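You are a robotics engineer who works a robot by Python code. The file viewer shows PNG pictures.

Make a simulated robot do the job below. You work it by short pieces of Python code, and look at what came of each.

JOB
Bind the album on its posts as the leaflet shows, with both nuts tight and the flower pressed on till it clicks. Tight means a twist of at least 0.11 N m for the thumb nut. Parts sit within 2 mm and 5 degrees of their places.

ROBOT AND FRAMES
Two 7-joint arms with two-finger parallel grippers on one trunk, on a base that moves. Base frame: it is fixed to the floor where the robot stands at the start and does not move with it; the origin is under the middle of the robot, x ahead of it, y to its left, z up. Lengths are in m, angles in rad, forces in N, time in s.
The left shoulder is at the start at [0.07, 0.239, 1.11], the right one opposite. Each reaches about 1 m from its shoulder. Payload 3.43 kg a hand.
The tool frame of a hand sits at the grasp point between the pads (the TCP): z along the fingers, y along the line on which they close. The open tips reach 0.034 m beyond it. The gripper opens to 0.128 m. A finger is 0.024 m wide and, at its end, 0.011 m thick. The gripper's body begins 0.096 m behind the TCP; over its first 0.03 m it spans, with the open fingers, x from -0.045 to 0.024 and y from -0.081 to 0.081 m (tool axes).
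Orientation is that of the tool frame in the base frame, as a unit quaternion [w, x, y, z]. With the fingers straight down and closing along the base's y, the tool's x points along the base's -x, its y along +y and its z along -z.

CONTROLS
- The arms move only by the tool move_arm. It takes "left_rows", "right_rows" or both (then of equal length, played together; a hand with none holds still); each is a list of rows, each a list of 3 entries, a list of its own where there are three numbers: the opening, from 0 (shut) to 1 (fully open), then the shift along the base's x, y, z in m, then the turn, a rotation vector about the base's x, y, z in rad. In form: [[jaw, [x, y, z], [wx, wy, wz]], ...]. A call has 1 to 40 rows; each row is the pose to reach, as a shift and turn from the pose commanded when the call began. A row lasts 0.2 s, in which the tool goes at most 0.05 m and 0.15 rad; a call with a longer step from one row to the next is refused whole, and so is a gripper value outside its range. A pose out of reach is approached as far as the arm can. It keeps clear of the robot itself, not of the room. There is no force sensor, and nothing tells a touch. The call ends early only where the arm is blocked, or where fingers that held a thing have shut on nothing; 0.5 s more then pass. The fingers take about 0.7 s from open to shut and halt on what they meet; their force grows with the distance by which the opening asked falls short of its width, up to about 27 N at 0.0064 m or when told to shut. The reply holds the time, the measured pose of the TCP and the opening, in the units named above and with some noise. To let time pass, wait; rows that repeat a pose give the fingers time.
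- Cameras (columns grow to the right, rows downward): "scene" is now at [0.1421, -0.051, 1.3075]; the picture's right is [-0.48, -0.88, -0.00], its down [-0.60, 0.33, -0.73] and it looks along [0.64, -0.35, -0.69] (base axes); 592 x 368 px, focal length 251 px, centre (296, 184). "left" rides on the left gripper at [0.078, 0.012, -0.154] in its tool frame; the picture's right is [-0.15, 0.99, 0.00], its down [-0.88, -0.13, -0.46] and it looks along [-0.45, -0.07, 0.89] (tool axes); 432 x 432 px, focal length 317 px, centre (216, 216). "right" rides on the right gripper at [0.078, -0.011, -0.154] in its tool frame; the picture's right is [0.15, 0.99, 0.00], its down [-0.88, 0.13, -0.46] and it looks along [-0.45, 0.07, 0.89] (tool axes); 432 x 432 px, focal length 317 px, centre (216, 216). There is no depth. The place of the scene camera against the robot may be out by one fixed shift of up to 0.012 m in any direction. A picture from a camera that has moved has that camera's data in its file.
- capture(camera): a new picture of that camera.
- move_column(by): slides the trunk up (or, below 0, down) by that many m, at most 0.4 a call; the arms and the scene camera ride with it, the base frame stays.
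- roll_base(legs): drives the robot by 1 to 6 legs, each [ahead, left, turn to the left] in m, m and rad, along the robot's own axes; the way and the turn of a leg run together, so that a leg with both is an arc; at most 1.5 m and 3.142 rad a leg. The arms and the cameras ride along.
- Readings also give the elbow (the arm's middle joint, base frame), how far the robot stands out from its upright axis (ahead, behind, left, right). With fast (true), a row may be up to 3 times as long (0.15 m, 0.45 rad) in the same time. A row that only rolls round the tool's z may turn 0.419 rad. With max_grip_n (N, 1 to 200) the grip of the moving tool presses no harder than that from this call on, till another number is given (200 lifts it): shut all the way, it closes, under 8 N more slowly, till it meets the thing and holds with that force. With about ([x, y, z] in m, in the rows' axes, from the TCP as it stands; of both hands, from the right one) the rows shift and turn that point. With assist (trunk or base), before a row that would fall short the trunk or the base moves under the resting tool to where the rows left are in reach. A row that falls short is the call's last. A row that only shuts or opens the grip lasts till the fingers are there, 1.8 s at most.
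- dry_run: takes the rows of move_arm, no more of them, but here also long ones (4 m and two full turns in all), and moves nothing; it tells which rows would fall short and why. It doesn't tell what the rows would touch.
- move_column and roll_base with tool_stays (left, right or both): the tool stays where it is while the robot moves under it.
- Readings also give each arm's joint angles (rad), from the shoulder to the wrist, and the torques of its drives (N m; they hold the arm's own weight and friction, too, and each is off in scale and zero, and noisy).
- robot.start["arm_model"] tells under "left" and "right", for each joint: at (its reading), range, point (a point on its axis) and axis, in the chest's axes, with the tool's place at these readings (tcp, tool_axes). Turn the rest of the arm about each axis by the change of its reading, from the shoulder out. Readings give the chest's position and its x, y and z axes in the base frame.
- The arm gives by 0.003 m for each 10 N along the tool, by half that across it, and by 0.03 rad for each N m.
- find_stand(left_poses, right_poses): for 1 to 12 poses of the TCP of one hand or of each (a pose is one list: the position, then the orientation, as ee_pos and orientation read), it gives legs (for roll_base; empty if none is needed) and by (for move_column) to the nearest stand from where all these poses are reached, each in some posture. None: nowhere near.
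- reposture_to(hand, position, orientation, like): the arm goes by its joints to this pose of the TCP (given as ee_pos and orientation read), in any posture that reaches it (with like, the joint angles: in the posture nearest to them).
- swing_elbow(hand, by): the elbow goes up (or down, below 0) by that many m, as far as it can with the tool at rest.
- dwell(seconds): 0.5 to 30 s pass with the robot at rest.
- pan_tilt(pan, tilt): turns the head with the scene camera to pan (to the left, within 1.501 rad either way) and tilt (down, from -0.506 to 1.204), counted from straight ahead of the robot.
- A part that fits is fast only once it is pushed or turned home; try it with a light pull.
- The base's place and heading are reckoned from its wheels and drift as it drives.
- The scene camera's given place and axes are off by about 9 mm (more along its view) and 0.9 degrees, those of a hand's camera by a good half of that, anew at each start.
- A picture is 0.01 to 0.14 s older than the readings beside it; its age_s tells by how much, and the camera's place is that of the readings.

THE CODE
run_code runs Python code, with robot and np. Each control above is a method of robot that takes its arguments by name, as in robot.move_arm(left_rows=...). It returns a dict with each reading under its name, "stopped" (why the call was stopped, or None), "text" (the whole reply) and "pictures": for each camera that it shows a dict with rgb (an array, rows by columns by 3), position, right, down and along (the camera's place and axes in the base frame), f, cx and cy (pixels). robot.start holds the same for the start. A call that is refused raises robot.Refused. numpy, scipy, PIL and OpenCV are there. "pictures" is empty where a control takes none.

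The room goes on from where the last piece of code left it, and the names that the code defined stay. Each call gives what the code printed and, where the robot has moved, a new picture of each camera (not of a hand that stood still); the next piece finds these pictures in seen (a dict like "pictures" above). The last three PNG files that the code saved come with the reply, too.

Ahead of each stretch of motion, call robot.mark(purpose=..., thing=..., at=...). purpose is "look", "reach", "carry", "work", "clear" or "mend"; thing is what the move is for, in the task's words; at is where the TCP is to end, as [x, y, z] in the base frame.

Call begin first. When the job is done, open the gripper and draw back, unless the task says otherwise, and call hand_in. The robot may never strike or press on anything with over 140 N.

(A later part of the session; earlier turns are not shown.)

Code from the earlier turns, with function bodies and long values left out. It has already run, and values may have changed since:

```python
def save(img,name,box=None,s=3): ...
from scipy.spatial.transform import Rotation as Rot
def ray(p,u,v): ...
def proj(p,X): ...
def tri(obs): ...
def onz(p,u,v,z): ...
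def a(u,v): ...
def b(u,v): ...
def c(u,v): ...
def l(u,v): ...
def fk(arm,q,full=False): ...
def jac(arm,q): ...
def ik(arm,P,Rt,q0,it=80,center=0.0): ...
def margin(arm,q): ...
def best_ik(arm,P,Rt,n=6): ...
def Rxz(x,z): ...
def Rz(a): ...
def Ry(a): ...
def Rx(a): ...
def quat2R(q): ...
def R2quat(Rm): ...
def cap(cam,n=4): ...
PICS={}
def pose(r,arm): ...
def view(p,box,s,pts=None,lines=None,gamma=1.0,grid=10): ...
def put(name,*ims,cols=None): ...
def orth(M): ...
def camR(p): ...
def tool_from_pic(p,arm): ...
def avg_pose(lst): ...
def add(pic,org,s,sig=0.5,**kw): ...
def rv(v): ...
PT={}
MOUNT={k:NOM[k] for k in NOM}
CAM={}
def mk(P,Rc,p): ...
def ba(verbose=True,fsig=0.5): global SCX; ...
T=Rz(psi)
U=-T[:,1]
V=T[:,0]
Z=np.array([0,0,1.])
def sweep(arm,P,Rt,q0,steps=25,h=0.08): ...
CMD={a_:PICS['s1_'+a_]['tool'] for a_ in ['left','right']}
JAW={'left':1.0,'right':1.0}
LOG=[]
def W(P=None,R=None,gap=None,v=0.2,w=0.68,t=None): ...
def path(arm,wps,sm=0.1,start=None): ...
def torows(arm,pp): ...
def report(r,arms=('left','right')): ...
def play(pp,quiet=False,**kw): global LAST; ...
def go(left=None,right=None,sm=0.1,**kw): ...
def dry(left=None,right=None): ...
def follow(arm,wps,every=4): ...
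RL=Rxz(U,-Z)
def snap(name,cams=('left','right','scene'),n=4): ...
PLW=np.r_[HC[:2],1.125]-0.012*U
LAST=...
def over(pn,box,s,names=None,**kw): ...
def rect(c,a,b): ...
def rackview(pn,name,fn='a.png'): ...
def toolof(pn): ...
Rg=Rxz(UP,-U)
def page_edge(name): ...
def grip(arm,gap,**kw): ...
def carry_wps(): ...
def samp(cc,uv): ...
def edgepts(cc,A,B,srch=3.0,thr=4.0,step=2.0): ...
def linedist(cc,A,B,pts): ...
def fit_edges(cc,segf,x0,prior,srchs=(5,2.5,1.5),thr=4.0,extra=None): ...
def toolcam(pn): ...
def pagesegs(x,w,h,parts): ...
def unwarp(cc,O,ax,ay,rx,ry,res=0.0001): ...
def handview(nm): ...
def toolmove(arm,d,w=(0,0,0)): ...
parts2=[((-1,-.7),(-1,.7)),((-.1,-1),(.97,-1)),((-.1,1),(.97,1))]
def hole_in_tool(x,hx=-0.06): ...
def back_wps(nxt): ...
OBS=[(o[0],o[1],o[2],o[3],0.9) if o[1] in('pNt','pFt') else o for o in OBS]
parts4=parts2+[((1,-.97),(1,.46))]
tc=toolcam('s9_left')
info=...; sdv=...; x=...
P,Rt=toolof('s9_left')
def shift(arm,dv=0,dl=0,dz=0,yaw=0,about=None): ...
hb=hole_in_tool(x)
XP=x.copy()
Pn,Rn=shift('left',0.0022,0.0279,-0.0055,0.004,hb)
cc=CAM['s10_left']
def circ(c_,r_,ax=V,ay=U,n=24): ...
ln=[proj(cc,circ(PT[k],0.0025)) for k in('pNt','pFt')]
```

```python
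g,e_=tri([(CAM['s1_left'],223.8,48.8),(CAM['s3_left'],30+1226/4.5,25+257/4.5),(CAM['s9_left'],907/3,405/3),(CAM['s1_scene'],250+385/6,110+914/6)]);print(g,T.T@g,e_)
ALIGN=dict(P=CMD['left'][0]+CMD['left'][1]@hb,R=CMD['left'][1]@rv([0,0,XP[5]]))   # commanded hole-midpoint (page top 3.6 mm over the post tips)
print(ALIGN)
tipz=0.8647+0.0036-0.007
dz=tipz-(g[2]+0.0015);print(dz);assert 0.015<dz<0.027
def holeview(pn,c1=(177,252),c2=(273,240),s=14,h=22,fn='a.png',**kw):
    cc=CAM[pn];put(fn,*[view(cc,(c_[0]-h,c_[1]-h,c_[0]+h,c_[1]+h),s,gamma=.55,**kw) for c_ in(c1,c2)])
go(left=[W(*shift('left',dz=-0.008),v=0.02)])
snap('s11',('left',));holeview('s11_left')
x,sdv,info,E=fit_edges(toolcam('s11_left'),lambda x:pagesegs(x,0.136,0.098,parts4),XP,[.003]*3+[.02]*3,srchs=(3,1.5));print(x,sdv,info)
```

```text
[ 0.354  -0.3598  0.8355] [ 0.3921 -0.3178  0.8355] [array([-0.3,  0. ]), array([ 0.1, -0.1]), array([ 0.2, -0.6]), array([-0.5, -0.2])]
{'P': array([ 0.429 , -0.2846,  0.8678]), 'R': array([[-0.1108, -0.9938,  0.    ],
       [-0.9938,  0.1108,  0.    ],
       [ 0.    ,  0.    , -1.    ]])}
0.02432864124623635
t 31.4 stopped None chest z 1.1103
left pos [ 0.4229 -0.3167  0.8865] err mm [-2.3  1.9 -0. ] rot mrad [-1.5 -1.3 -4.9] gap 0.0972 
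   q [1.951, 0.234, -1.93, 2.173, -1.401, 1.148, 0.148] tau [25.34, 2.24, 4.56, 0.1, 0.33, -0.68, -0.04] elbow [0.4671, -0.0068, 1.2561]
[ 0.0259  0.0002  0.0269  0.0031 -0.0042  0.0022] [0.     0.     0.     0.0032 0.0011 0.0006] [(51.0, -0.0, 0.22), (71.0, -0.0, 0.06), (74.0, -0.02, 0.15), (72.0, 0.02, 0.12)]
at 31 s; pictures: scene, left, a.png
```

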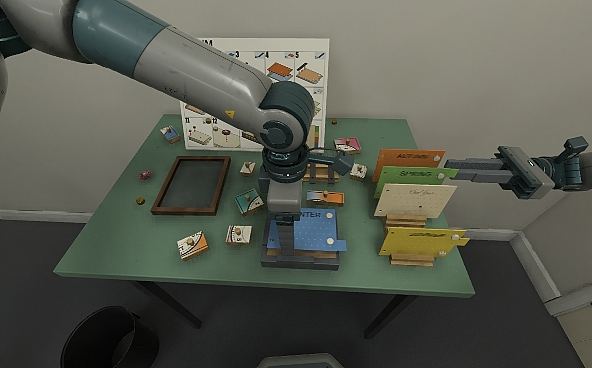

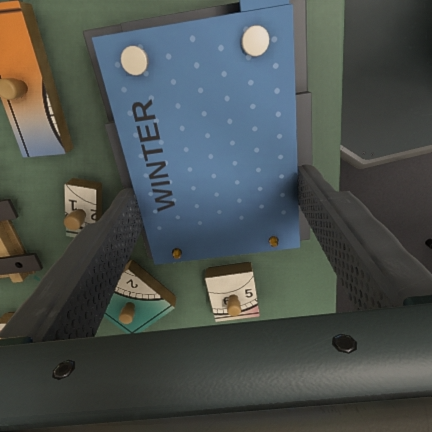

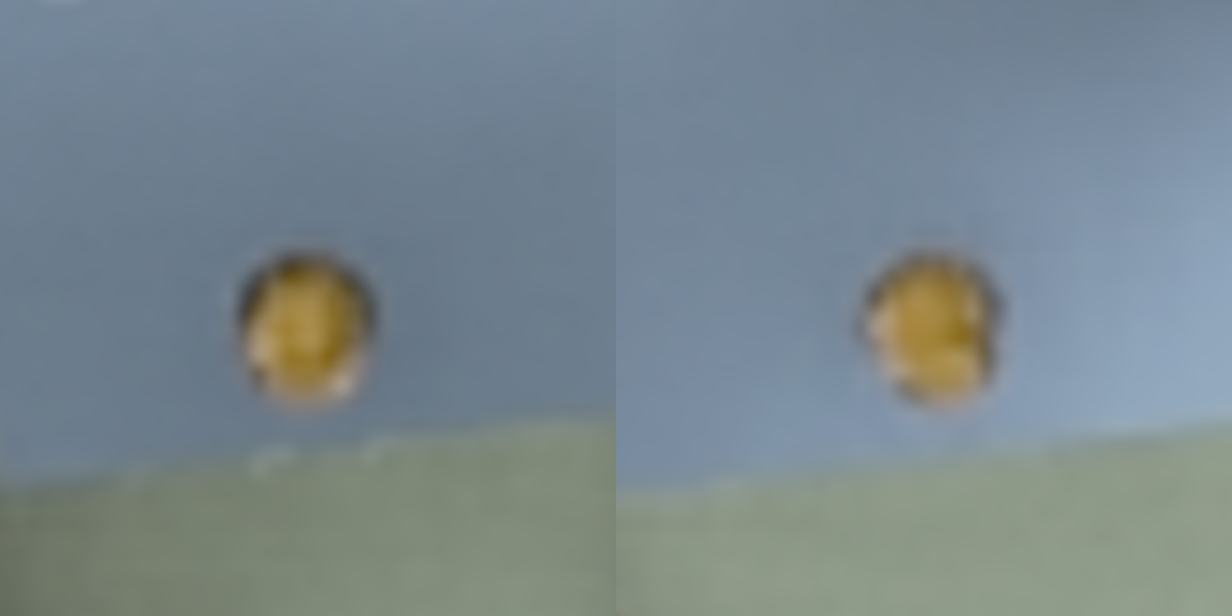

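```python
go(left=[W(*shift('left',dz=-0.016),v=0.04)])
robot.mark(purpose='clear',thing='blue page',at=(CMD['left'][0]+0.05*Z).tolist())
grip('left',0.112)
snap('s12',('left',))
OFFL=np.array([-0.002,0.0015,0.0])
def spc(i): return (PT['s%dN'%i]+PT['s%dF'%i])/2
Pg=spc(1)+0.029*Z-OFFL
robot.mark(purpose='reach',thing='first spacer strip',at=Pg.tolist())
P=CMD['left'][0]
go(left=[W(np.r_[P[:2],0.915],v=0.15),W(np.r_[Pg[:2],0.905],RL),W(Pg+0.022*Z,v=0.1)])
snap('s13',('left','scene'))
put('a.png',view(CAM['s12_left'],(60,0,380,320),3),over('s13_left',(60,0,380,320),3))
put('b.png',view(CAM['s13_scene'],(250,195,360,280),10))
```

```text
t 33.2 stopped None chest z 1.1104
left pos [ 0.4223 -0.317   0.8715] err mm [-2.9  1.6  1. ] rot mrad [-1.5 -1.3 -2.1] gap 0.0972 
   q [1.925, 0.227, -1.95, 2.175, -1.44, 1.138, 0.164] tau [24.33, 1.27, 4.04, 0.03, 0.65, -0.41, -0.22] elbow [0.4743, -0.0106, 1.2463]
t 33.8 stopped None chest z 1.1104
left pos [ 0.4225 -0.317   0.8715] err mm [-2.7  1.6  1. ] rot mrad [-1.5 -1.3 -4.9] gap 0.1119 
   q [1.925, 0.227, -1.95, 2.173, -1.438, 1.14, 0.162] tau [22.52, 0.62, 2.76, 0.48, 0.64, -0.57, -0.18] elbow [0.4743, -0.0106, 1.2463]
t 37.2 stopped None chest z 1.1096
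left pos [ 0.6372 -0.2861  0.8682] err mm [-2.2  1.8 -0.7] rot mrad [ 0.   0.  -0.9] gap 0.112 
   q [1.81, 0.262, -1.948, 1.534, -1.319, 1.272, -0.496] tau [31.9, 1.23, 5.31, -0.45, 0.47, -0.42, -0.08] elbow [0.4807, 0.0061, 1.1967]
at 37 s; pictures: scene, left, a.png, b.png
```

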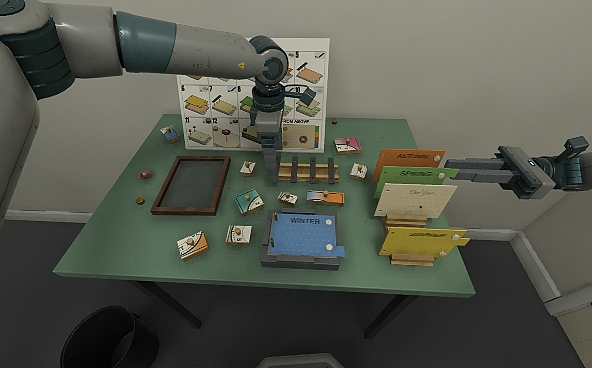

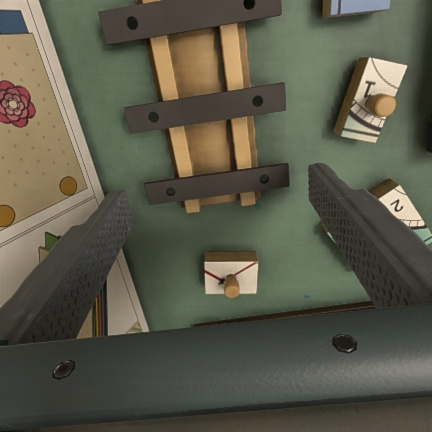

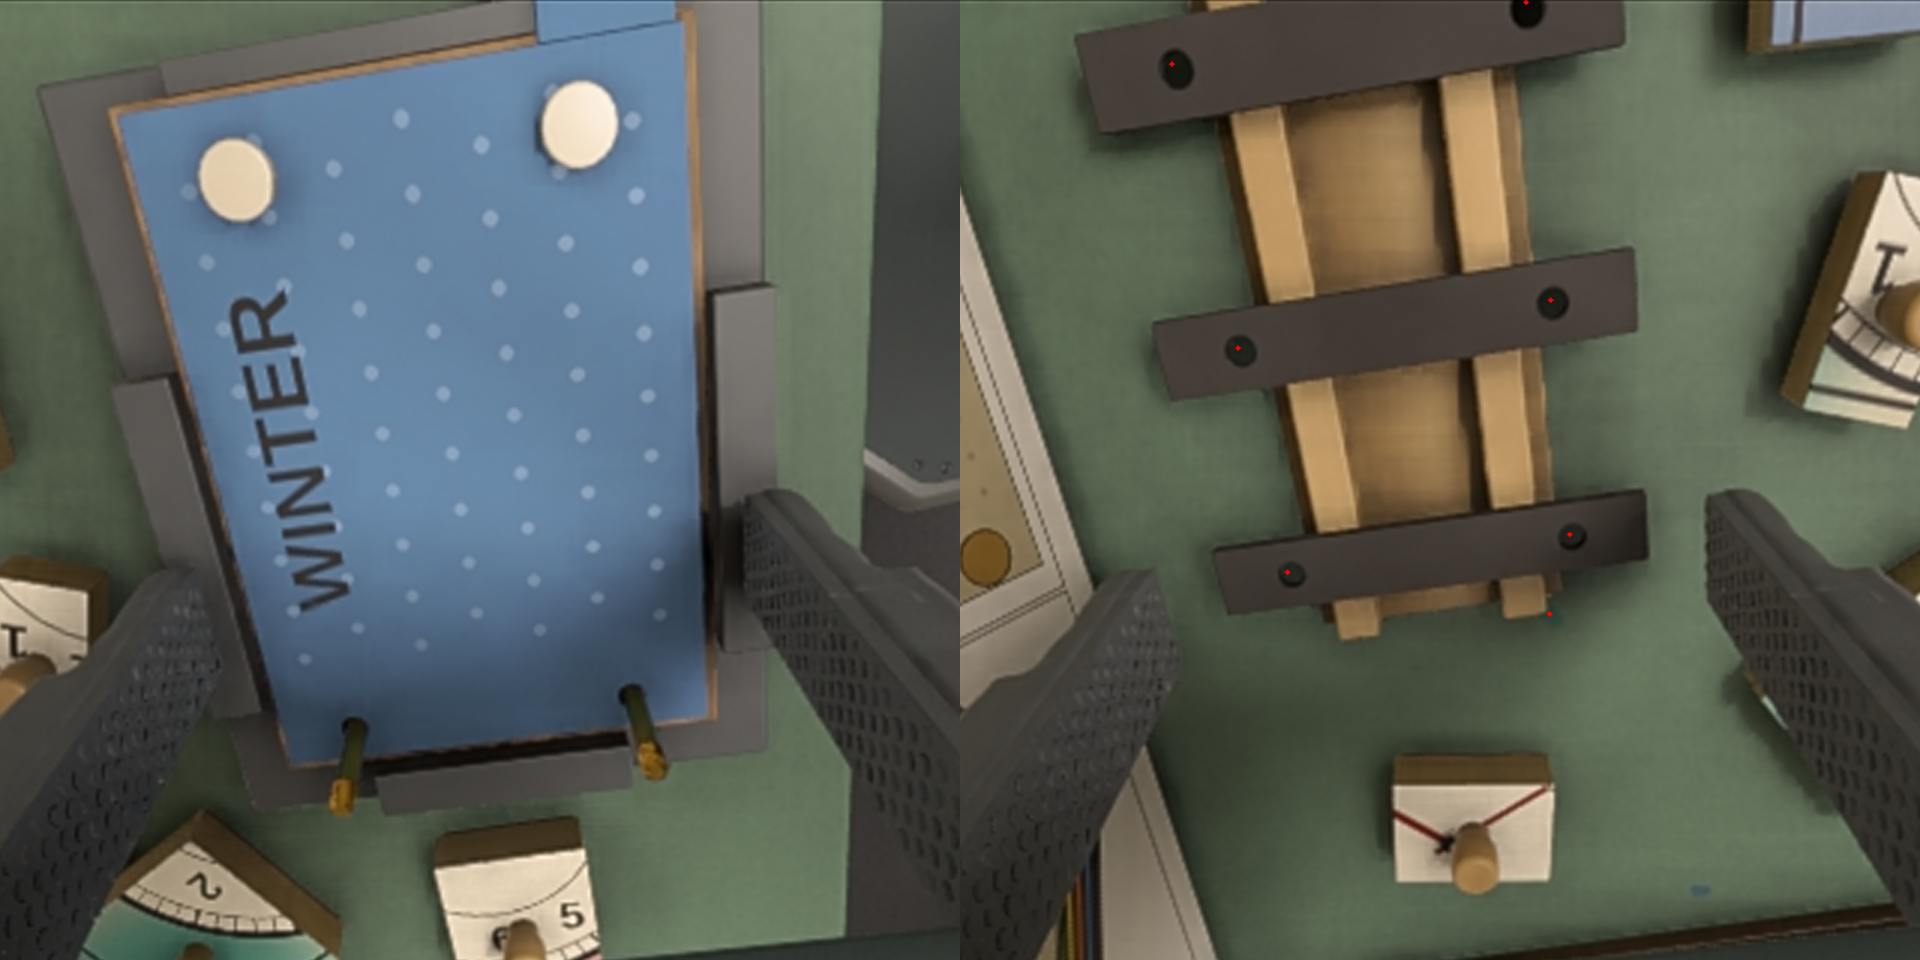

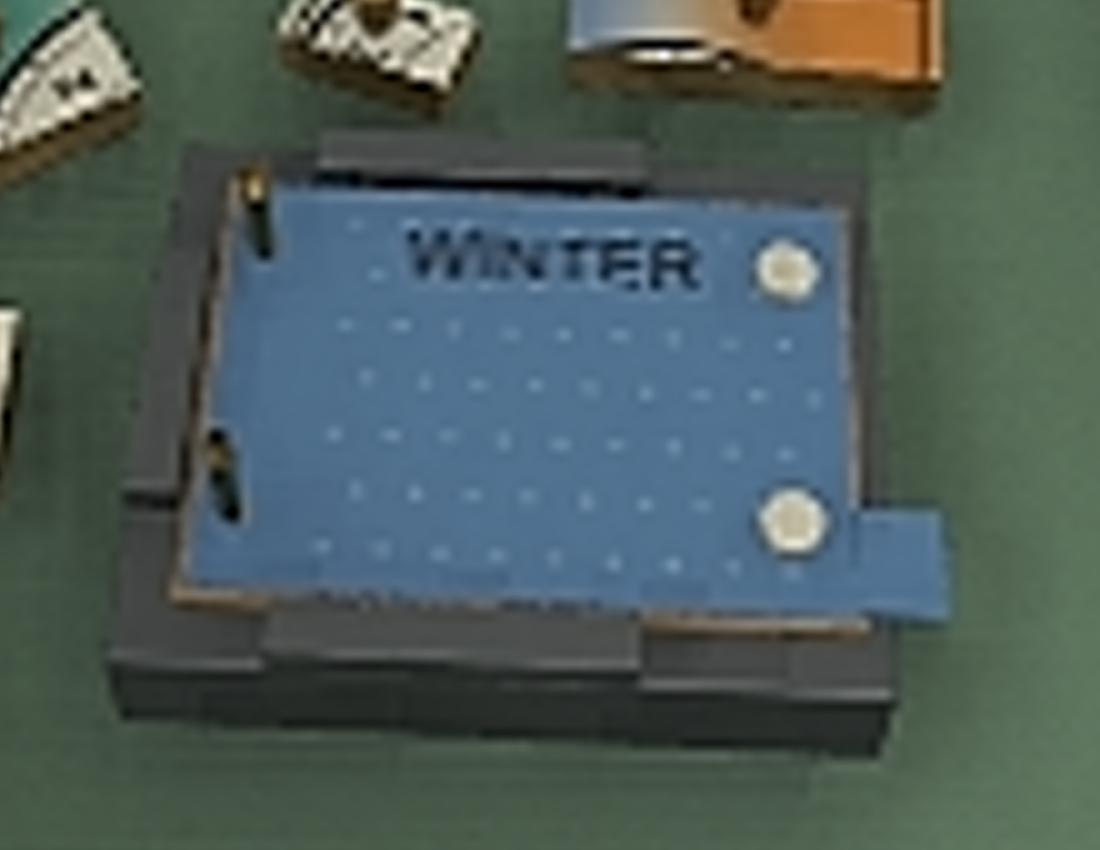

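```python
def ringsegs(c_,ax,ay,r_,n=10,a0=0,a1=2*np.pi):
    out=[]
    for t in a0+(np.arange(n)+.5)/n*(a1-a0):
        d=np.cos(t)*ax+np.sin(t)*ay;tt=-np.sin(t)*ax+np.cos(t)*ay
        out.append((c_+r_*d-0.06*r_*tt,c_+r_*d+0.06*r_*tt))
    return out
SPW=0.016;SPT=0.003
def spsegs(x,w=None,t=None,ends=True,holes=True,yl=0.047):
    w=w or SPW;t=t or SPT
    Rm=rv(x[3:6]);f=lambda a_,b_,c_=0:x[:3]+Rm@np.array([a_,b_,c_])
    s=[(f(-w/2,-yl),f(-w/2,yl)),(f(w/2,-yl,t),f(w/2,yl,t))]
    if ends: s+=[(f(-w*.4,sg*.049),f(w*.4,sg*.049)) for sg in(-1,1)]
    if holes:
        for sg in(-1,1): s+=ringsegs(f(0,sg*.032),Rm[:,0],Rm[:,1],0.0035)
    return s
tc=toolcam('s13_left')
for k,x0 in enumerate([0,0.05]):
    x,sdv,info,E=fit_edges(tc,lambda x:spsegs(x,x[6],x[7]),[x0,0,0.051,0,0,0,0.016,0.003],[.003]*3+[.003,.003,.03,.002,.001],srchs=(3,2,1.5),thr=2.5);print(x,sdv,info[:4])
    if k==0: XS=x.copy();E0=E
put('a.png',view(tc,(110,70,310,220),7,pts=np.vstack(E+E0)))
def boardsegs(x,parts,h=0.102,w=0.14): return pagesegs(x,w,h,parts)
put('b.png',view(CAM['s12_left'],(135,215,320,280),8,gamma=.7))
tc=toolcam('s12_left')
x,sdv,info,E=fit_edges(tc,lambda x:pagesegs(x,0.136,0.098,[((-1,-.5),(-1,.5)),((-.97,-1),(.97,-1)),((-.97,1),(.97,1)),((1,-.97),(1,.46))]),XP+[0,0,.0088,0,0,0],[.003]*3+[.02]*3,srchs=(1.5,1.2));print(x,sdv,info)
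```

```text
[-0.0002 -0.0006  0.0508  0.0001  0.0007 -0.0017  0.0162  0.0025] [0.0001 0.0001 0.0002 0.0029 0.003  0.0014 0.0002 0.0007] [(68.0, 0.0, 0.16), (54.0, 0.0, 0.1), (8.0, -0.03, 0.17), (9.0, 0.02, 0.17)]
[ 0.0496 -0.0005  0.0519 -0.0007  0.0001 -0.0017  0.0162  0.0026] [0.0001 0.0001 0.0002 0.0029 0.003  0.0008 0.0001 0.001 ] [(75.0, 0.01, 0.18), (77.0, 0.01, 0.2), (10.0, -0.24, 0.82), (11.0, 0.04, 0.15)]
[ 0.0257 -0.0004  0.0363  0.0011  0.0073  0.0025] [0.     0.0001 0.0001 0.0061 0.0014 0.0004] [(33.0, -0.02, 0.3), (82.0, -0.0, 0.13), (113.0, 0.02, 0.09), (68.0, 0.03, 0.38)]
at 37 s; pictures: a.png, b.png
```

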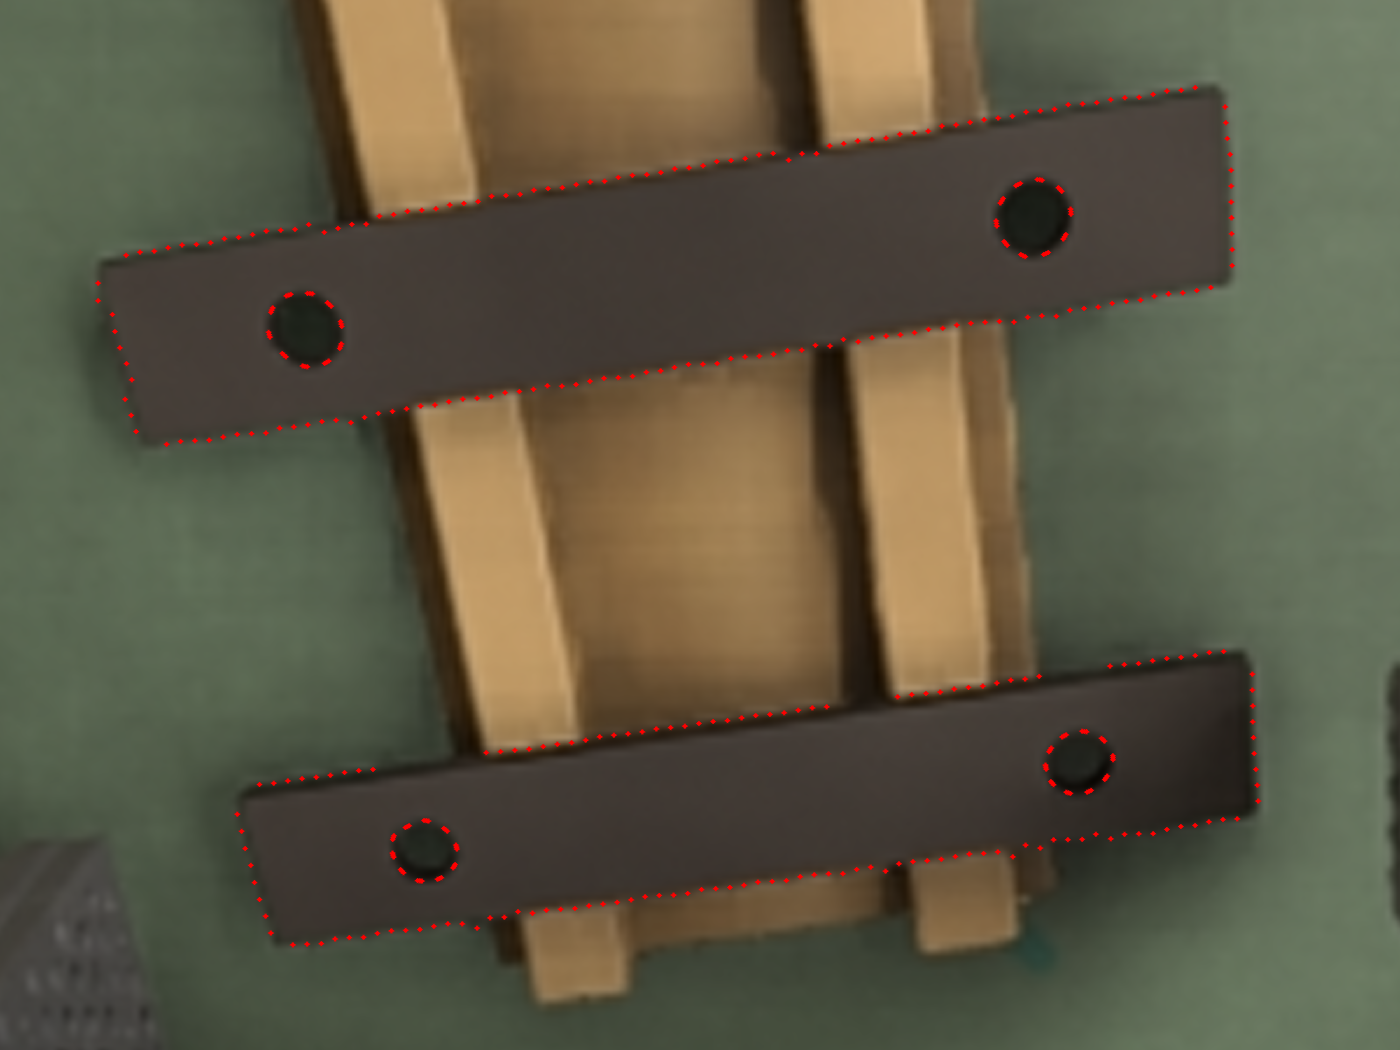

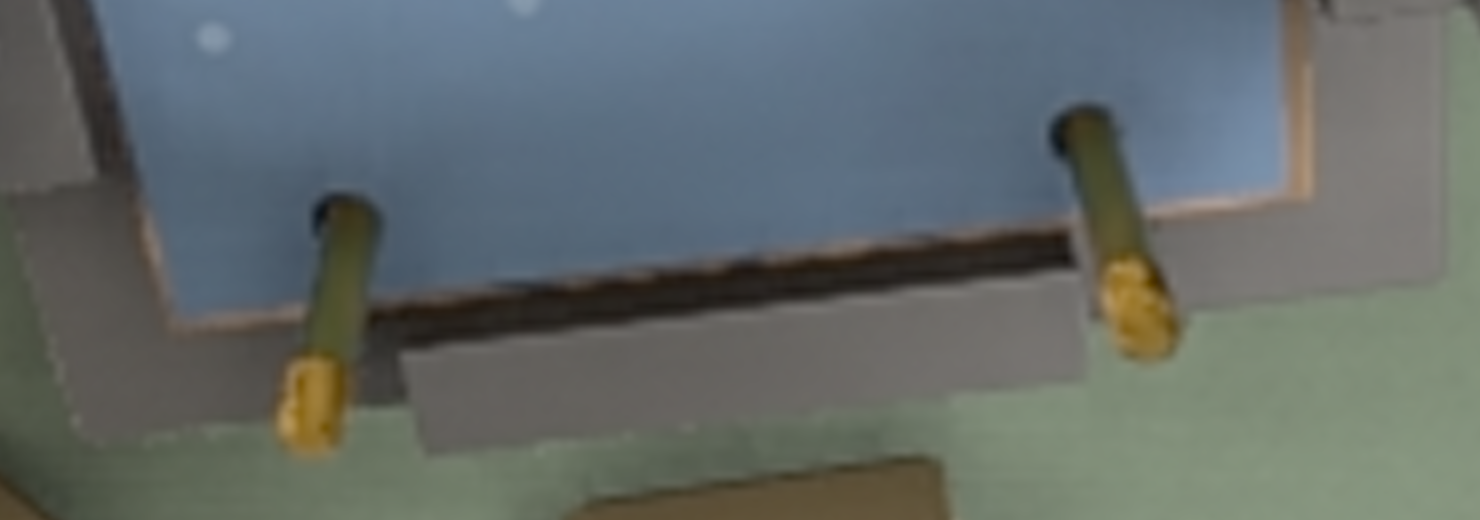

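```python
def ok(cond,msg):
    if not cond: raise RuntimeError(msg)
def pick_spacer(xs,name,tag):
    go(left=[W(*toolmove('left',[xs[0],xs[1]-0.0001,xs[2]-0.0286],[0,0,xs[5]-0.002]),v=0.07)],quiet=True)
    r=grip('left',0.0,max_grip_n=15,quiet=True);print('gap',r['left_finger_gap']);ok(0.094<r['left_finger_gap']<0.1,'gap')
    snap(tag,('left',))
    x,sdv,info,E=fit_edges(toolcam(tag+'_left'),lambda x:spsegs(x,0.0162,0.0026,ends=False,yl=0.044),[0,0,0.0286,0,0,0.002],[.003]*3+[.005,.01,.03],srchs=(3,2,1.5),thr=2.5);print(x,sdv,info[:2])
    return x,E
XS,E=pick_spacer(XS,'first spacer strip','s14')
put('a.png',view(CAM['s14_left'],(115,140,320,240),7,pts=np.vstack(E)))
```

```text
gap 0.0981
[-0.0009  0.0003  0.0302  0.0015 -0.0021 -0.0046] [0.0002 0.0001 0.0004 0.0048 0.0083 0.0023] [(69.0, 0.05, 0.17), (52.0, -0.04, 0.12)]
at 40 s; pictures: scene, left, a.png
```

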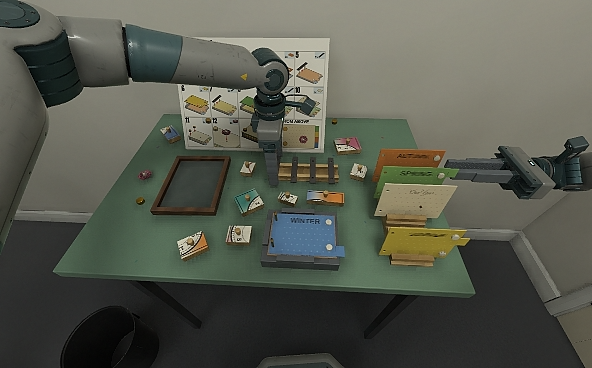

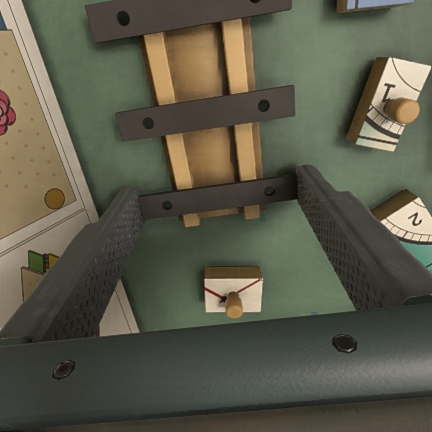

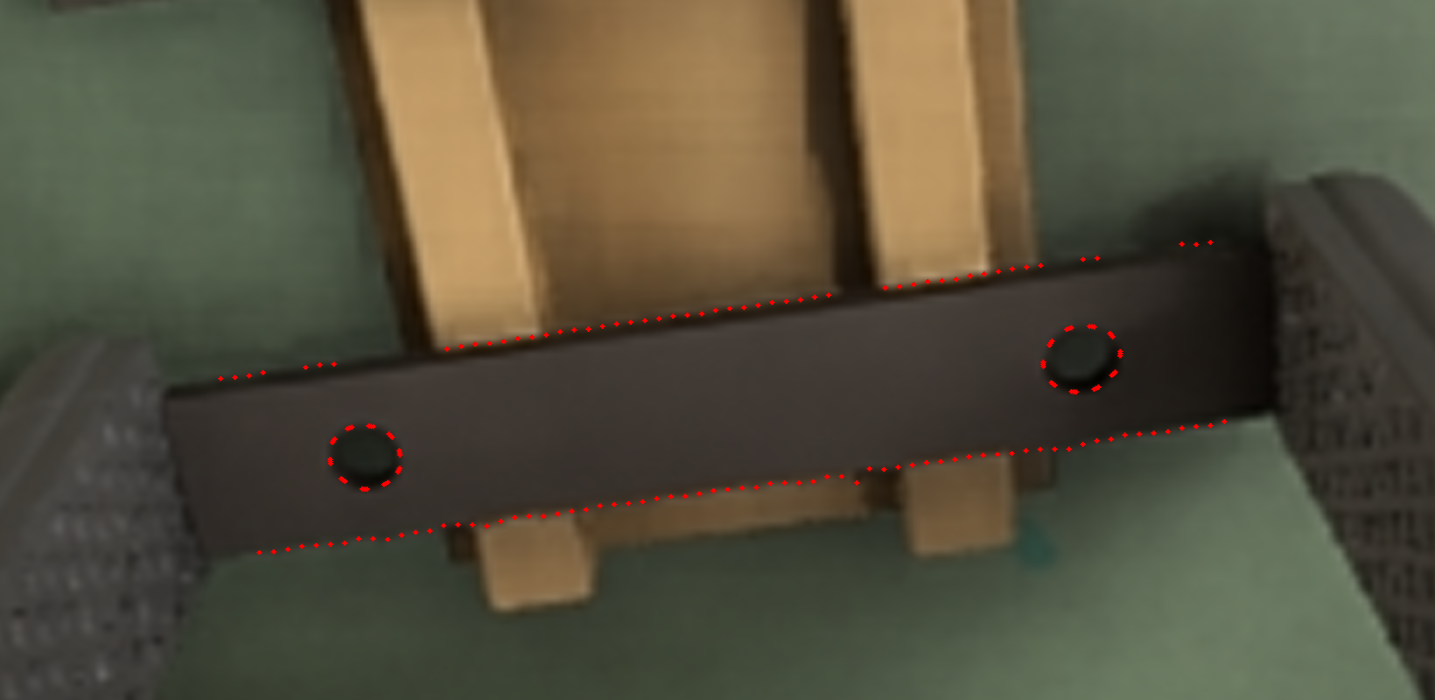

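```python
def slide(x,z):
    c_=MOUNT['left'][0];x=x.copy();x[:3]=c_+(x[:3]-c_)*(z-c_[2])/(x[2]-c_[2]);return x
def align_pose(h,yaw,above):
    Rn=ALIGN['R']@rv([0,0,-yaw]);return ALIGN['P']+(above-0.0036)*Z-Rn@h,Rn
XS=slide(XS,0.0296)
Pa,Ra=align_pose(XS[:3],-0.003,0.0046)
robot.mark(purpose='carry',thing='first spacer strip',at=(Pa-0.027*Z).tolist())
P=CMD['left'][0]
go(left=[W(P+0.015*Z,v=0.08),W(np.r_[P[:2],0.905],v=0.15),W(Pa+0.018*Z,Ra),W(Pa,v=0.05)])
snap('s15',('left',))
tc=toolcam('s15_left')
x,sdv,info,E=fit_edges(tc,lambda x:spsegs(x,0.0162,0.0026,ends=False,yl=0.044,holes=False),XS,[.003,.0001,.0001]+[.001,.01,.03],srchs=(3,2,1.5),thr=2.5);print(x,sdv,info[:2])
def postlines(tc,x,hx,above,depth=0.03):
    ln=[]
    for sg in(-1,1):
        c_=x[:3]+rv(x[3:6])@[hx,sg*.032,0];ex,ey,ez=np.eye(3)
        ln+=[proj(tc,circ(c_+above*ez,0.0021,ex,ey)),proj(tc,circ(c_+(above+depth)*ez,0.0025,ex,ey))]
    return ln
def alignview(pn,x,hx,above,depth=0.03,fn='a.png',s=14,h=23):
    tc=toolcam(pn);ln=postlines(tc,x,hx,above,depth)
    cs=[proj(tc,x[:3]+rv(x[3:6])@[hx,sg*.032,0]).astype(int)-[0,5] for sg in(-1,1)]
    put(fn,*[view(tc,(c_[0]-h,c_[1]-h,c_[0]+h,c_[1]+h),s,gamma=.5,lines=l_) for l_ in(None,ln) for c_ in cs],cols=2)
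alignview('s15_left',x,0,0.0046,0.0295)
```

```text
t 42.8 stopped None chest z 1.1093
left pos [ 0.4273 -0.284   0.898 ] err mm [-2.   1.3 -0.4] rot mrad [4.5 4.  3.7] gap 0.0981 
   q [1.977, 0.319, -1.934, 2.211, -1.381, 1.168, 0.094] tau [24.87, 0.2, 5.67, -0.57, 0.23, -0.57, 0.04] elbow [0.4568, 0.0286, 1.2646]
[-0.0006  0.0003  0.0296  0.0016 -0.001  -0.005 ] [0.     0.0001 0.0001 0.001  0.0075 0.001 ] [(69.0, 0.01, 0.28), (63.0, 0.0, 0.12)]
at 43 s; pictures: scene, left, a.png
```

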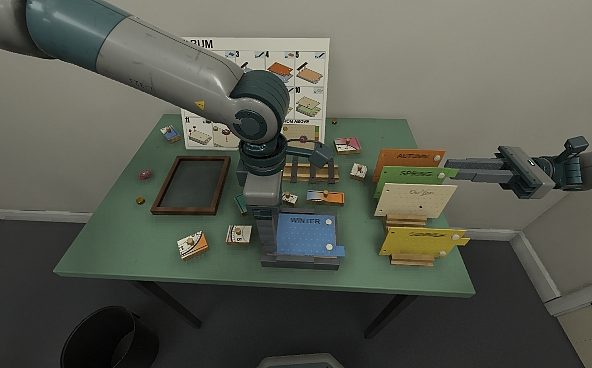

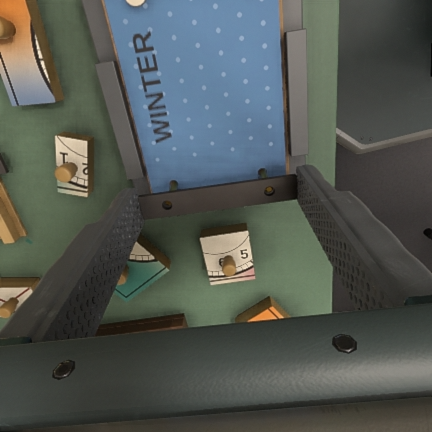

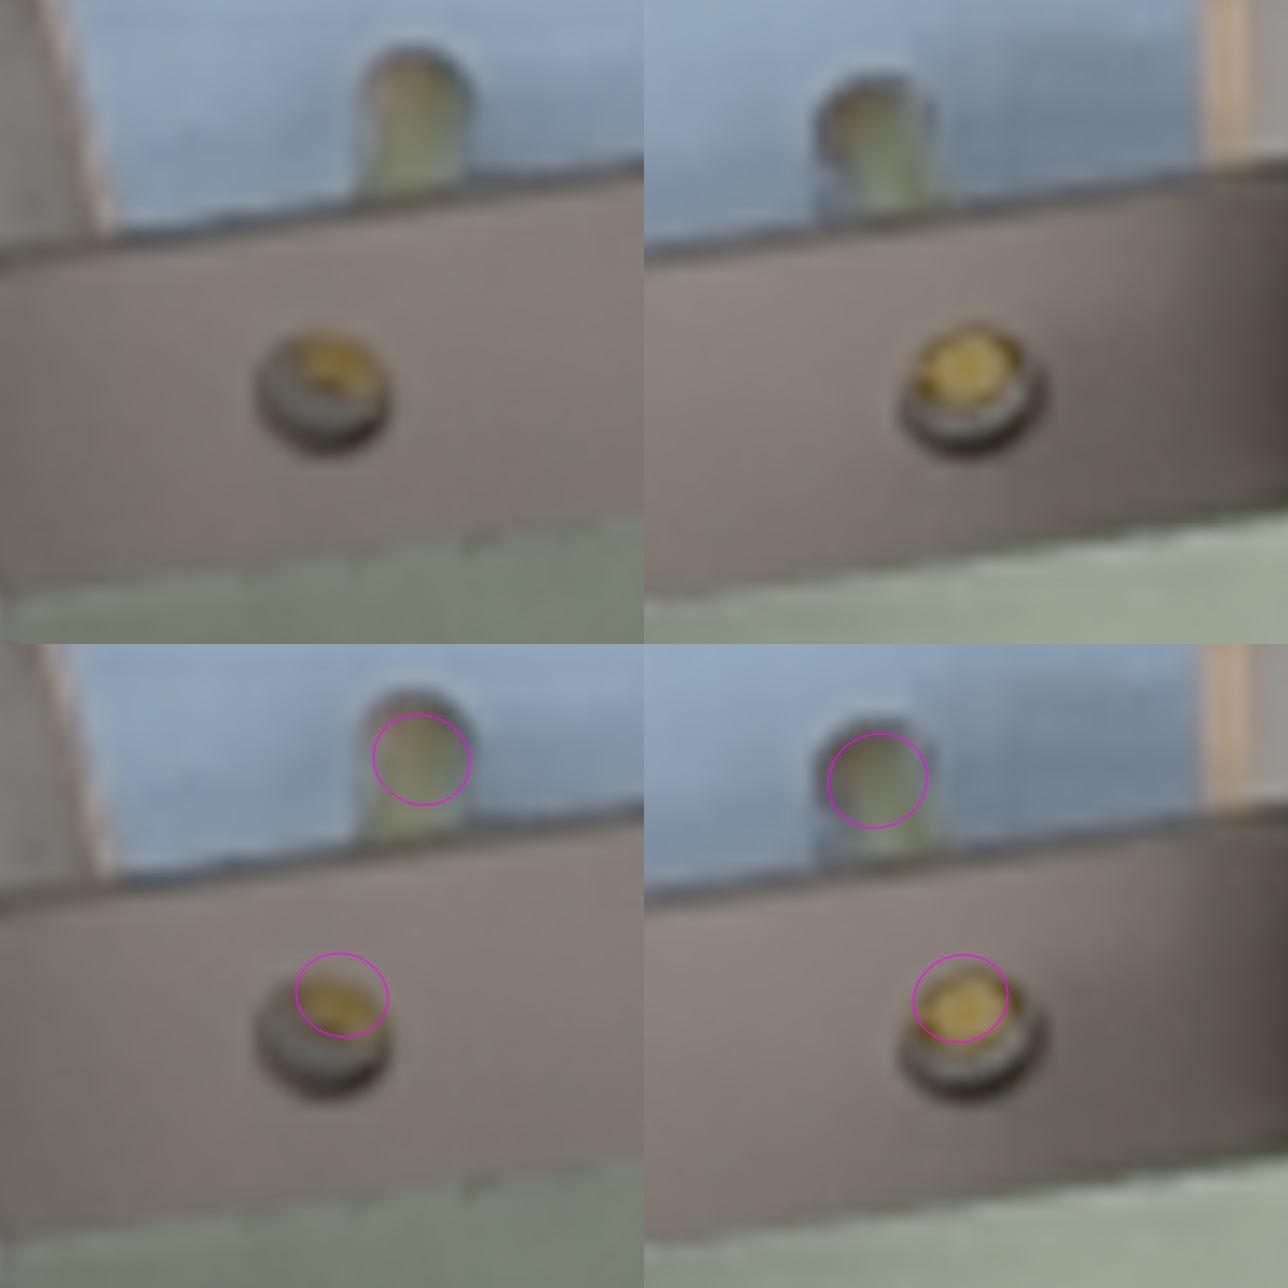

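```python
go(left=[W(*shift('left',dz=-0.006),v=0.02),W(*shift('left',dz=-0.028),v=0.04)],quiet=True)
snap('s16',('left',))
x2,sdv,info,E=fit_edges(toolcam('s16_left'),lambda x:spsegs(x,0.0162,0.0026,ends=False,yl=0.044,holes=False),x,[.003,.0001,.0001]+[.001,.01,.03],srchs=(3,2,1.5),thr=2.5);print(x2,info[:2],LAST['left_finger_gap'])
ok(abs(x2[0]-x[0])<0.0006 and LAST['left_finger_gap']>0.094,'spacer shifted')
robot.mark(purpose='clear',thing='first spacer strip',at=PLW.tolist())
grip('left',0.114,quiet=True)
snap('s17',('left',))
put('a.png',view(CAM['s16_left'],(115,130,320,260),6,gamma=.7),view(CAM['s17_left'],(115,130,320,260),6,gamma=.7),cols=1)
HAND=PICS['s7_left']['cmd']['left']
```

```text
[-0.0007  0.0003  0.0295  0.0017 -0.0303 -0.0044] [(66.0, 0.4, 0.76), (71.0, -0.05, 0.11)] 0.0981
STOPPED time: 45.0
left_ee_pos: [0.4268, -0.2834, 0.8712]
left_orientation: [0.0, -0.666, 0.746, 0.002]
left_finger_gap: 0.1058
left_joint angles: [1.932, 0.312, -1.967, 2.217, -1.449, 1.148, 0.122]
left_joint torques: [25.23, 0.68, 4.9, 0.71, 0.29, -0.49, 0.09]
left_elbow: [0.464, 0.0257, 1.245]
right_ee_pos: [0.5235, -0.7146, 0.8974]
right_orientation: [-0.492, 0.544, 0.451, 0.508]
right_finger_gap: 0.0219
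right_joint angles: [-1.15, 2.128, 0.131, 1.48, 0.646, 1.517, -2.491]
right_joint torques: [18.59, 8.74, 6.57, -3.7, 0.62, 0.67, 0.04]
right_elbow: [0.2963, -0.92, 1.1749]
left joints allow a turn about the tool's z of: [3.142, -3.316]
trunk travel left (down, up): [-0.59, 0.35]
robot x, y, heading: [-0.0005, -0.3177, 0.001]
stands out: [0.577, 0.299, 0.419, 0.701]
chest position: [0.0047, -0.3194, 1.1093]
chest axes: [[1.0, 0.0045, -0.0038], [-0.0045, 1.0, 0.0018], [0.0038, -0.0018, 1.0]]
head pan, tilt: [-0.051, 0.85]
stopped in row 1 (left hand): the arm was blocked; the commanded pose is now the measured one
t 45.0 stopped stopped in row 1 (left hand): the arm was blocked; the commanded pose is now the measured one chest z 1.1093
left pos [ 0.4268 -0.2834  0.8712] err mm [-2.5  1.9  0.8] rot mrad [3.  2.7 0.9] gap 0.1058 
   q [1.932, 0.312, -1.967, 2.217, -1.449, 1.148, 0.122] tau [25.23, 0.68, 4.9, 0.71, 0.29, -0.49, 0.09] elbow [0.464, 0.0257, 1.245]
right pos [ 0.5235 -0.7146  0.8974] err mm [-0.5  0.9 -1.9] rot mrad [1.4 5.5 3.1] gap 0.0219 
   q [-1.15, 2.128, 0.131, 1.48, 0.646, 1.517, -2.491] tau [18.59, 8.74, 6.57, -3.7, 0.62, 0.67, 0.04] elbow [0.2963, -0.92, 1.1749]
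Traceback (most recent call last):
  File "code35", line 7, in <module>
    grip('left',0.114,quiet=True)
    ~~~~^^^^^^^^^^^^^^^^^^^^^^^^^
  File "code19", line 11, in grip
    return play({arm:[(CMD[arm][0],CMD[arm][1],gap/0.128)]},**kw)
  File "code12", line 37, in play
    print('STOPPED',r['text']);report(r);raise RuntimeError('stopped')
                                         ^^^^^^^^^^^^^^^^^^^^^^^^^^^^^
RuntimeError: stopped
at 45 s; pictures: scene, left
```

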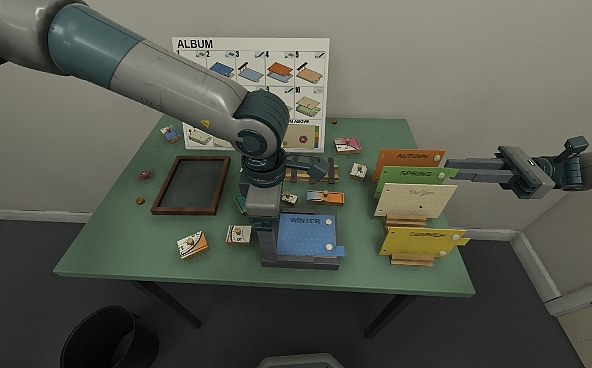

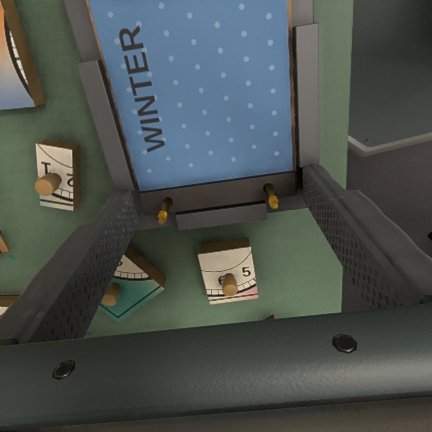

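```python
snap('s17',('left','scene'))
put('a.png',view(CAM['s16_left'],(100,130,335,250),6,gamma=.6),view(CAM['s17_left'],(100,130,335,250),6,gamma=.6),cols=1)
put('b.png',view(CAM['s13_scene'],(250,200,350,280),9,gamma=.7),view(CAM['s17_scene'],(250,200,350,280),9,gamma=.7))
for rd,cm in LOG[-11:]: print(rd['time'],rd['left_ee_pos'],np.round((rd['left_ee_pos']-cm['left'][0])*1e3,1),rd['left_finger_gap'],rd['left_joint torques'])
g,e_=tri([(CAM['s1_left'],223.8,48.8),(CAM['s3_left'],30+1226/4.5,25+257/4.5),(CAM['s9_left'],907/3,405/3),(CAM['s12_left'],60+775/3,287/3)]);print(g,T.T@g,e_)
```

```text
28.8 [0.4169, -0.3458, 0.8996] [-2.9  0.3 -0.4] 0.0972 [25.17, 2.32, 5.21, -1.16, 0.4, -0.52, -0.09]
30.2 [0.4229, -0.318, 0.8947] [-2.3  0.6  0.2] 0.0972 [26.25, 1.99, 5.42, -0.4, 0.3, -0.46, -0.02]
31.4 [0.4229, -0.3167, 0.8865] [-2.3  1.9 -0. ] 0.0972 [25.34, 2.24, 4.56, 0.1, 0.33, -0.68, -0.04]
33.2 [0.4223, -0.317, 0.8715] [-2.9  1.6  1. ] 0.0972 [24.33, 1.27, 4.04, 0.03, 0.65, -0.41, -0.22]
33.8 [0.4225, -0.317, 0.8715] [-2.7  1.6  1. ] 0.1119 [22.52, 0.62, 2.76, 0.48, 0.64, -0.57, -0.18]
37.2 [0.6372, -0.2861, 0.8682] [-2.2  1.8 -0.7] 0.112 [31.9, 1.23, 5.31, -0.45, 0.47, -0.42, -0.08]
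38.5 [0.6377, -0.2854, 0.8468] [-2.4  2.4  0.1] 0.112 [31.29, 1.92, 6.0, -0.71, 0.31, -0.61, -0.04]
40.0 [0.6379, -0.2857, 0.8469] [-2.2  2.1  0.2] 0.0981 [30.79, 0.46, 6.11, -0.86, 0.43, -0.53, -0.04]
42.8 [0.4273, -0.284, 0.898] [-2.   1.3 -0.4] 0.0981 [24.87, 0.2, 5.67, -0.57, 0.23, -0.57, 0.04]
44.3 [0.4269, -0.2839, 0.8709] [-2.4  1.4  0.5] 0.0981 [25.04, 0.53, 4.14, 0.35, 0.52, -0.55, 0.0]
45.0 [0.4268, -0.2834, 0.8712] [-2.5  1.9  0.8] 0.1058 [25.23, 0.68, 4.9, 0.71, 0.29, -0.49, 0.09]
[ 0.3541 -0.3595  0.8352] [ 0.3921 -0.3175  0.8352] [array([-0.1,  0. ]), array([0. , 0.1]), array([ 0.1, -0.3]), array([-0.2,  0.4])]
at 45 s; pictures: a.png, b.png
```

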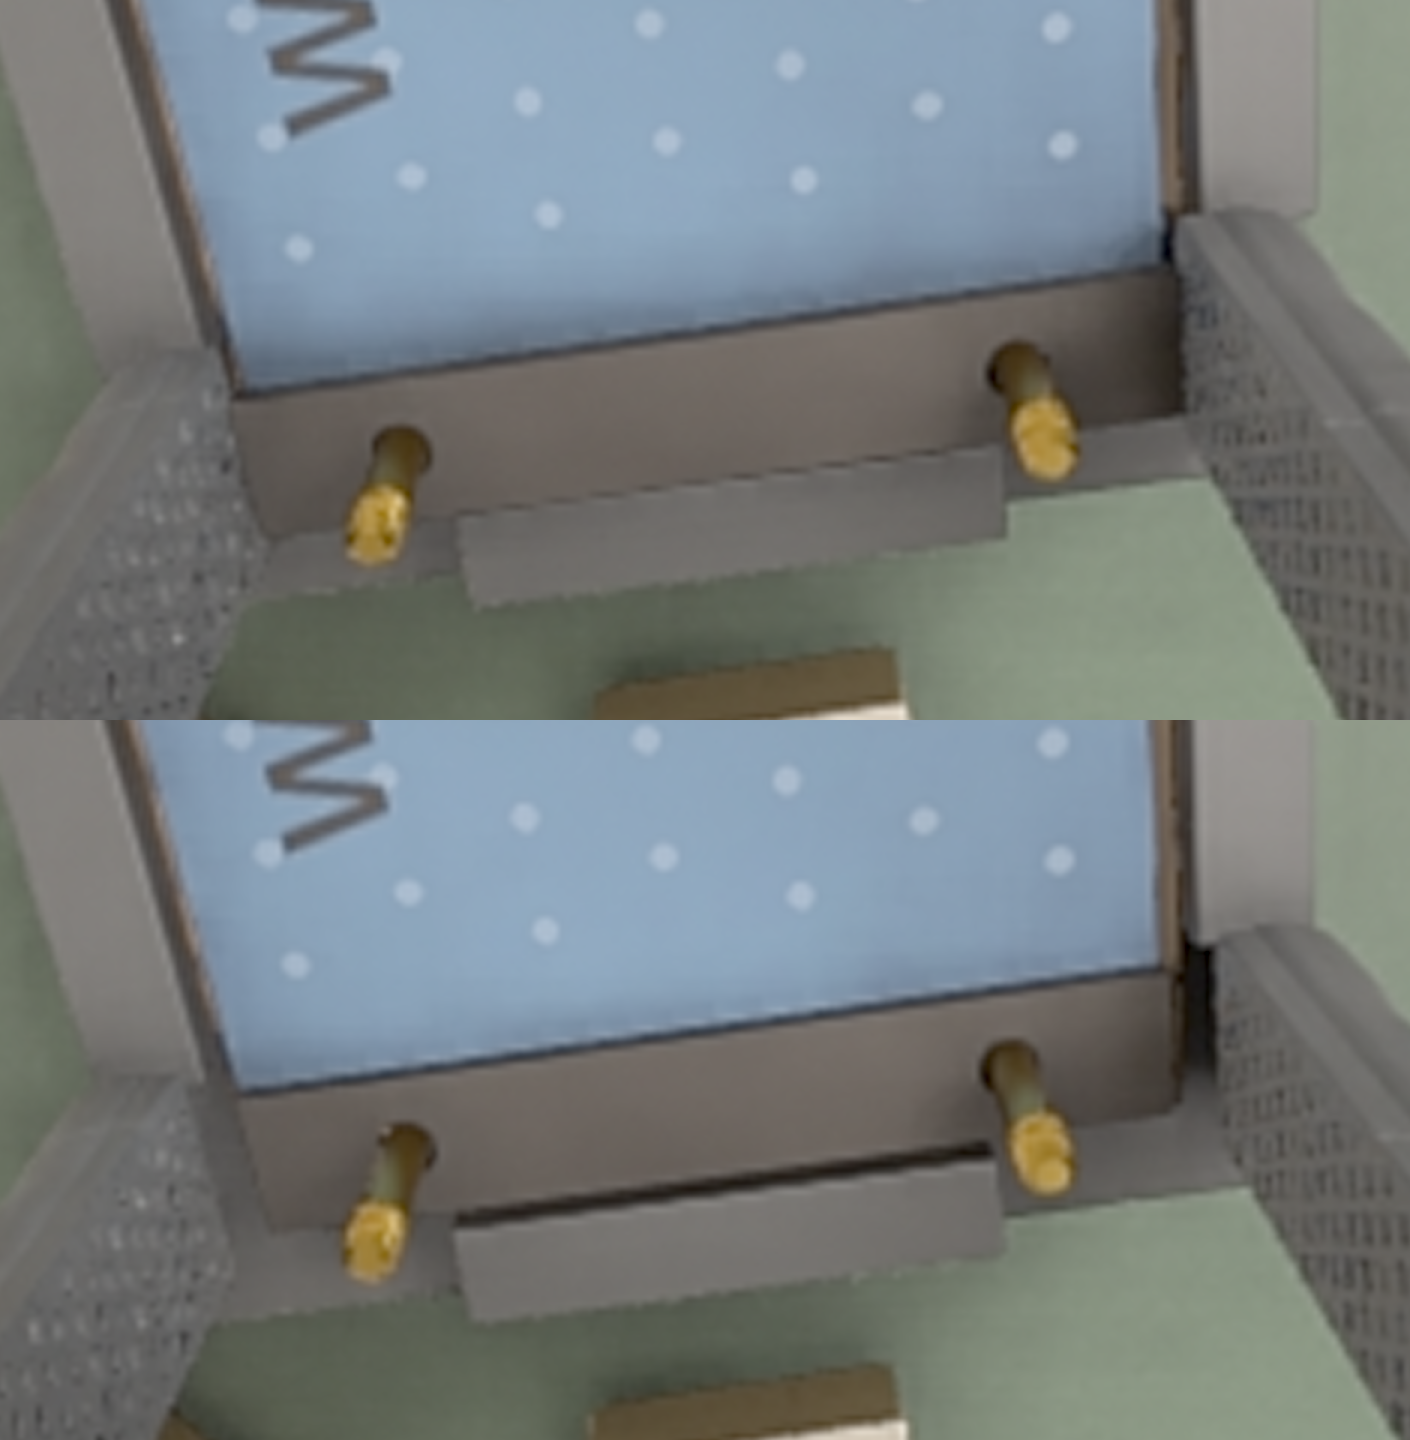

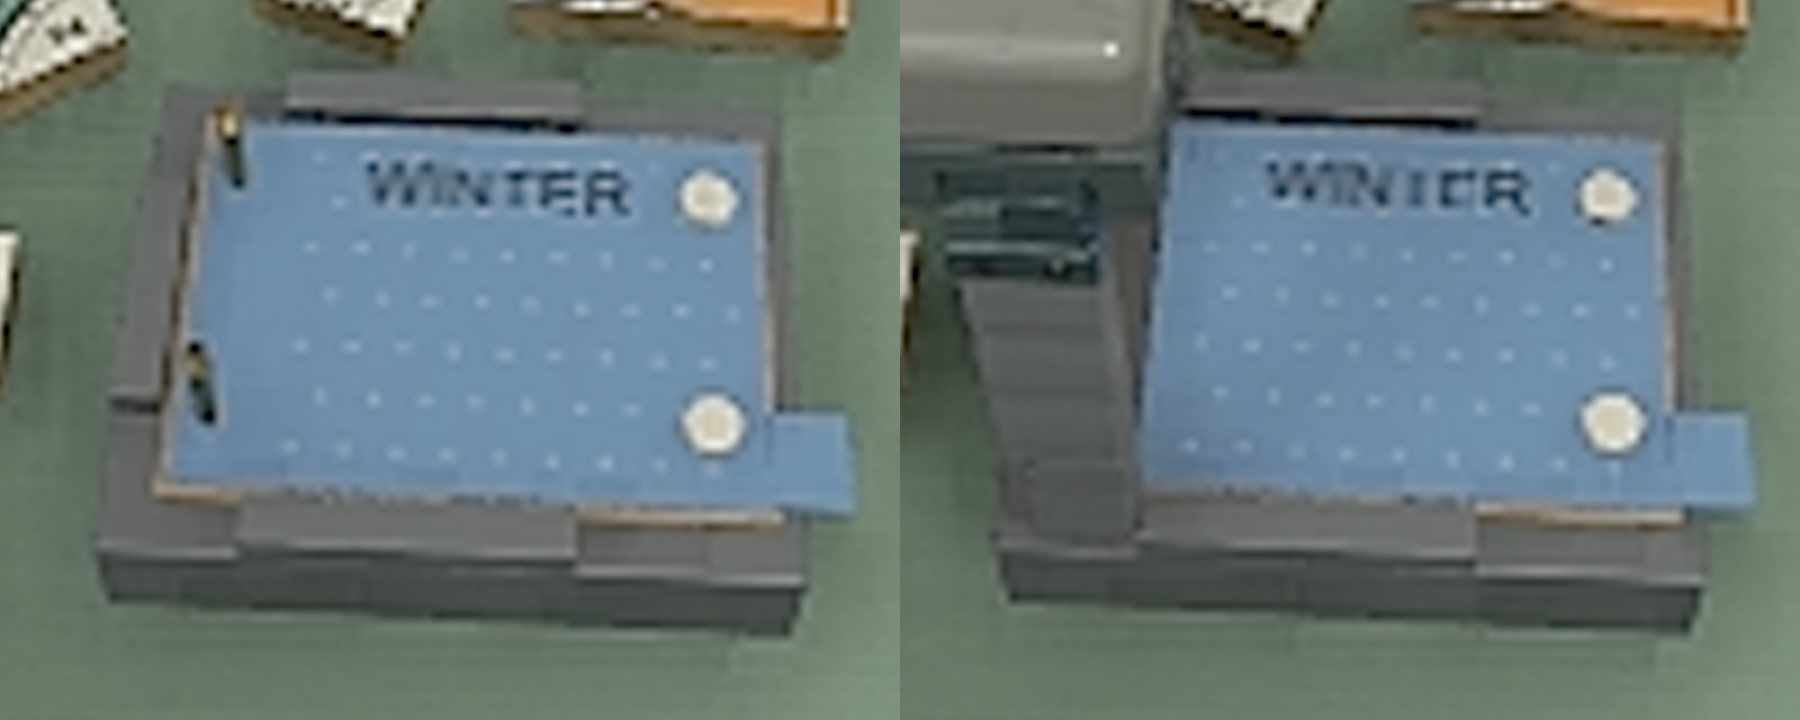

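```python
CMD['left']=(CMD['left'][0]+0.0007*Z,CMD['left'][1]);JAW['left']=0.1058/0.128
HAND=PICS['s7_left']['cmd']['left']
WAIT=HAND[0]+0.04*Z
e=page_edge('orange')
robot.mark(purpose='reach',thing='orange page',at=(e+0.006*U).tolist())
P=CMD['left'][0]
go(left=[W(P+0.015*Z,v=0.06),W(P+0.06*Z,gap=0.118),W(WAIT,HAND[1])],right=[W(t=1.0),W(e+0.006*U,Rg,v=0.1)])
snap('s18')
rackview('s18_right','orange')
put('b.png',over('s18_left',(170,20,330,190),7))
```

```text
t 47.6 stopped None chest z 1.1088
left pos [ 0.4691 -0.3435  1.1246] err mm [-3.4  1.2  2.1] rot mrad [4.3 1.2 3.5] gap 0.1174 
   q [2.215, 0.237, -1.663, 1.778, -0.949, 1.517, -0.185] tau [24.89, 2.75, 5.33, -2.39, 0.3, -0.69, 0.07] elbow [0.4107, -0.0094, 1.3577]
right pos [ 0.5309 -0.6594  0.8997] err mm [0.6 0.5 0.4] rot mrad [2.5 6.4 4.1] gap 0.0219 
   q [-1.143, 2.175, 0.159, 1.604, 0.698, 1.395, -2.543] tau [19.73, 7.63, 6.5, -2.95, 0.58, 0.89, 0.06] elbow [0.3112, -0.9082, 1.1842]
at 48 s; pictures: scene, right, left, a.png, b.png
```

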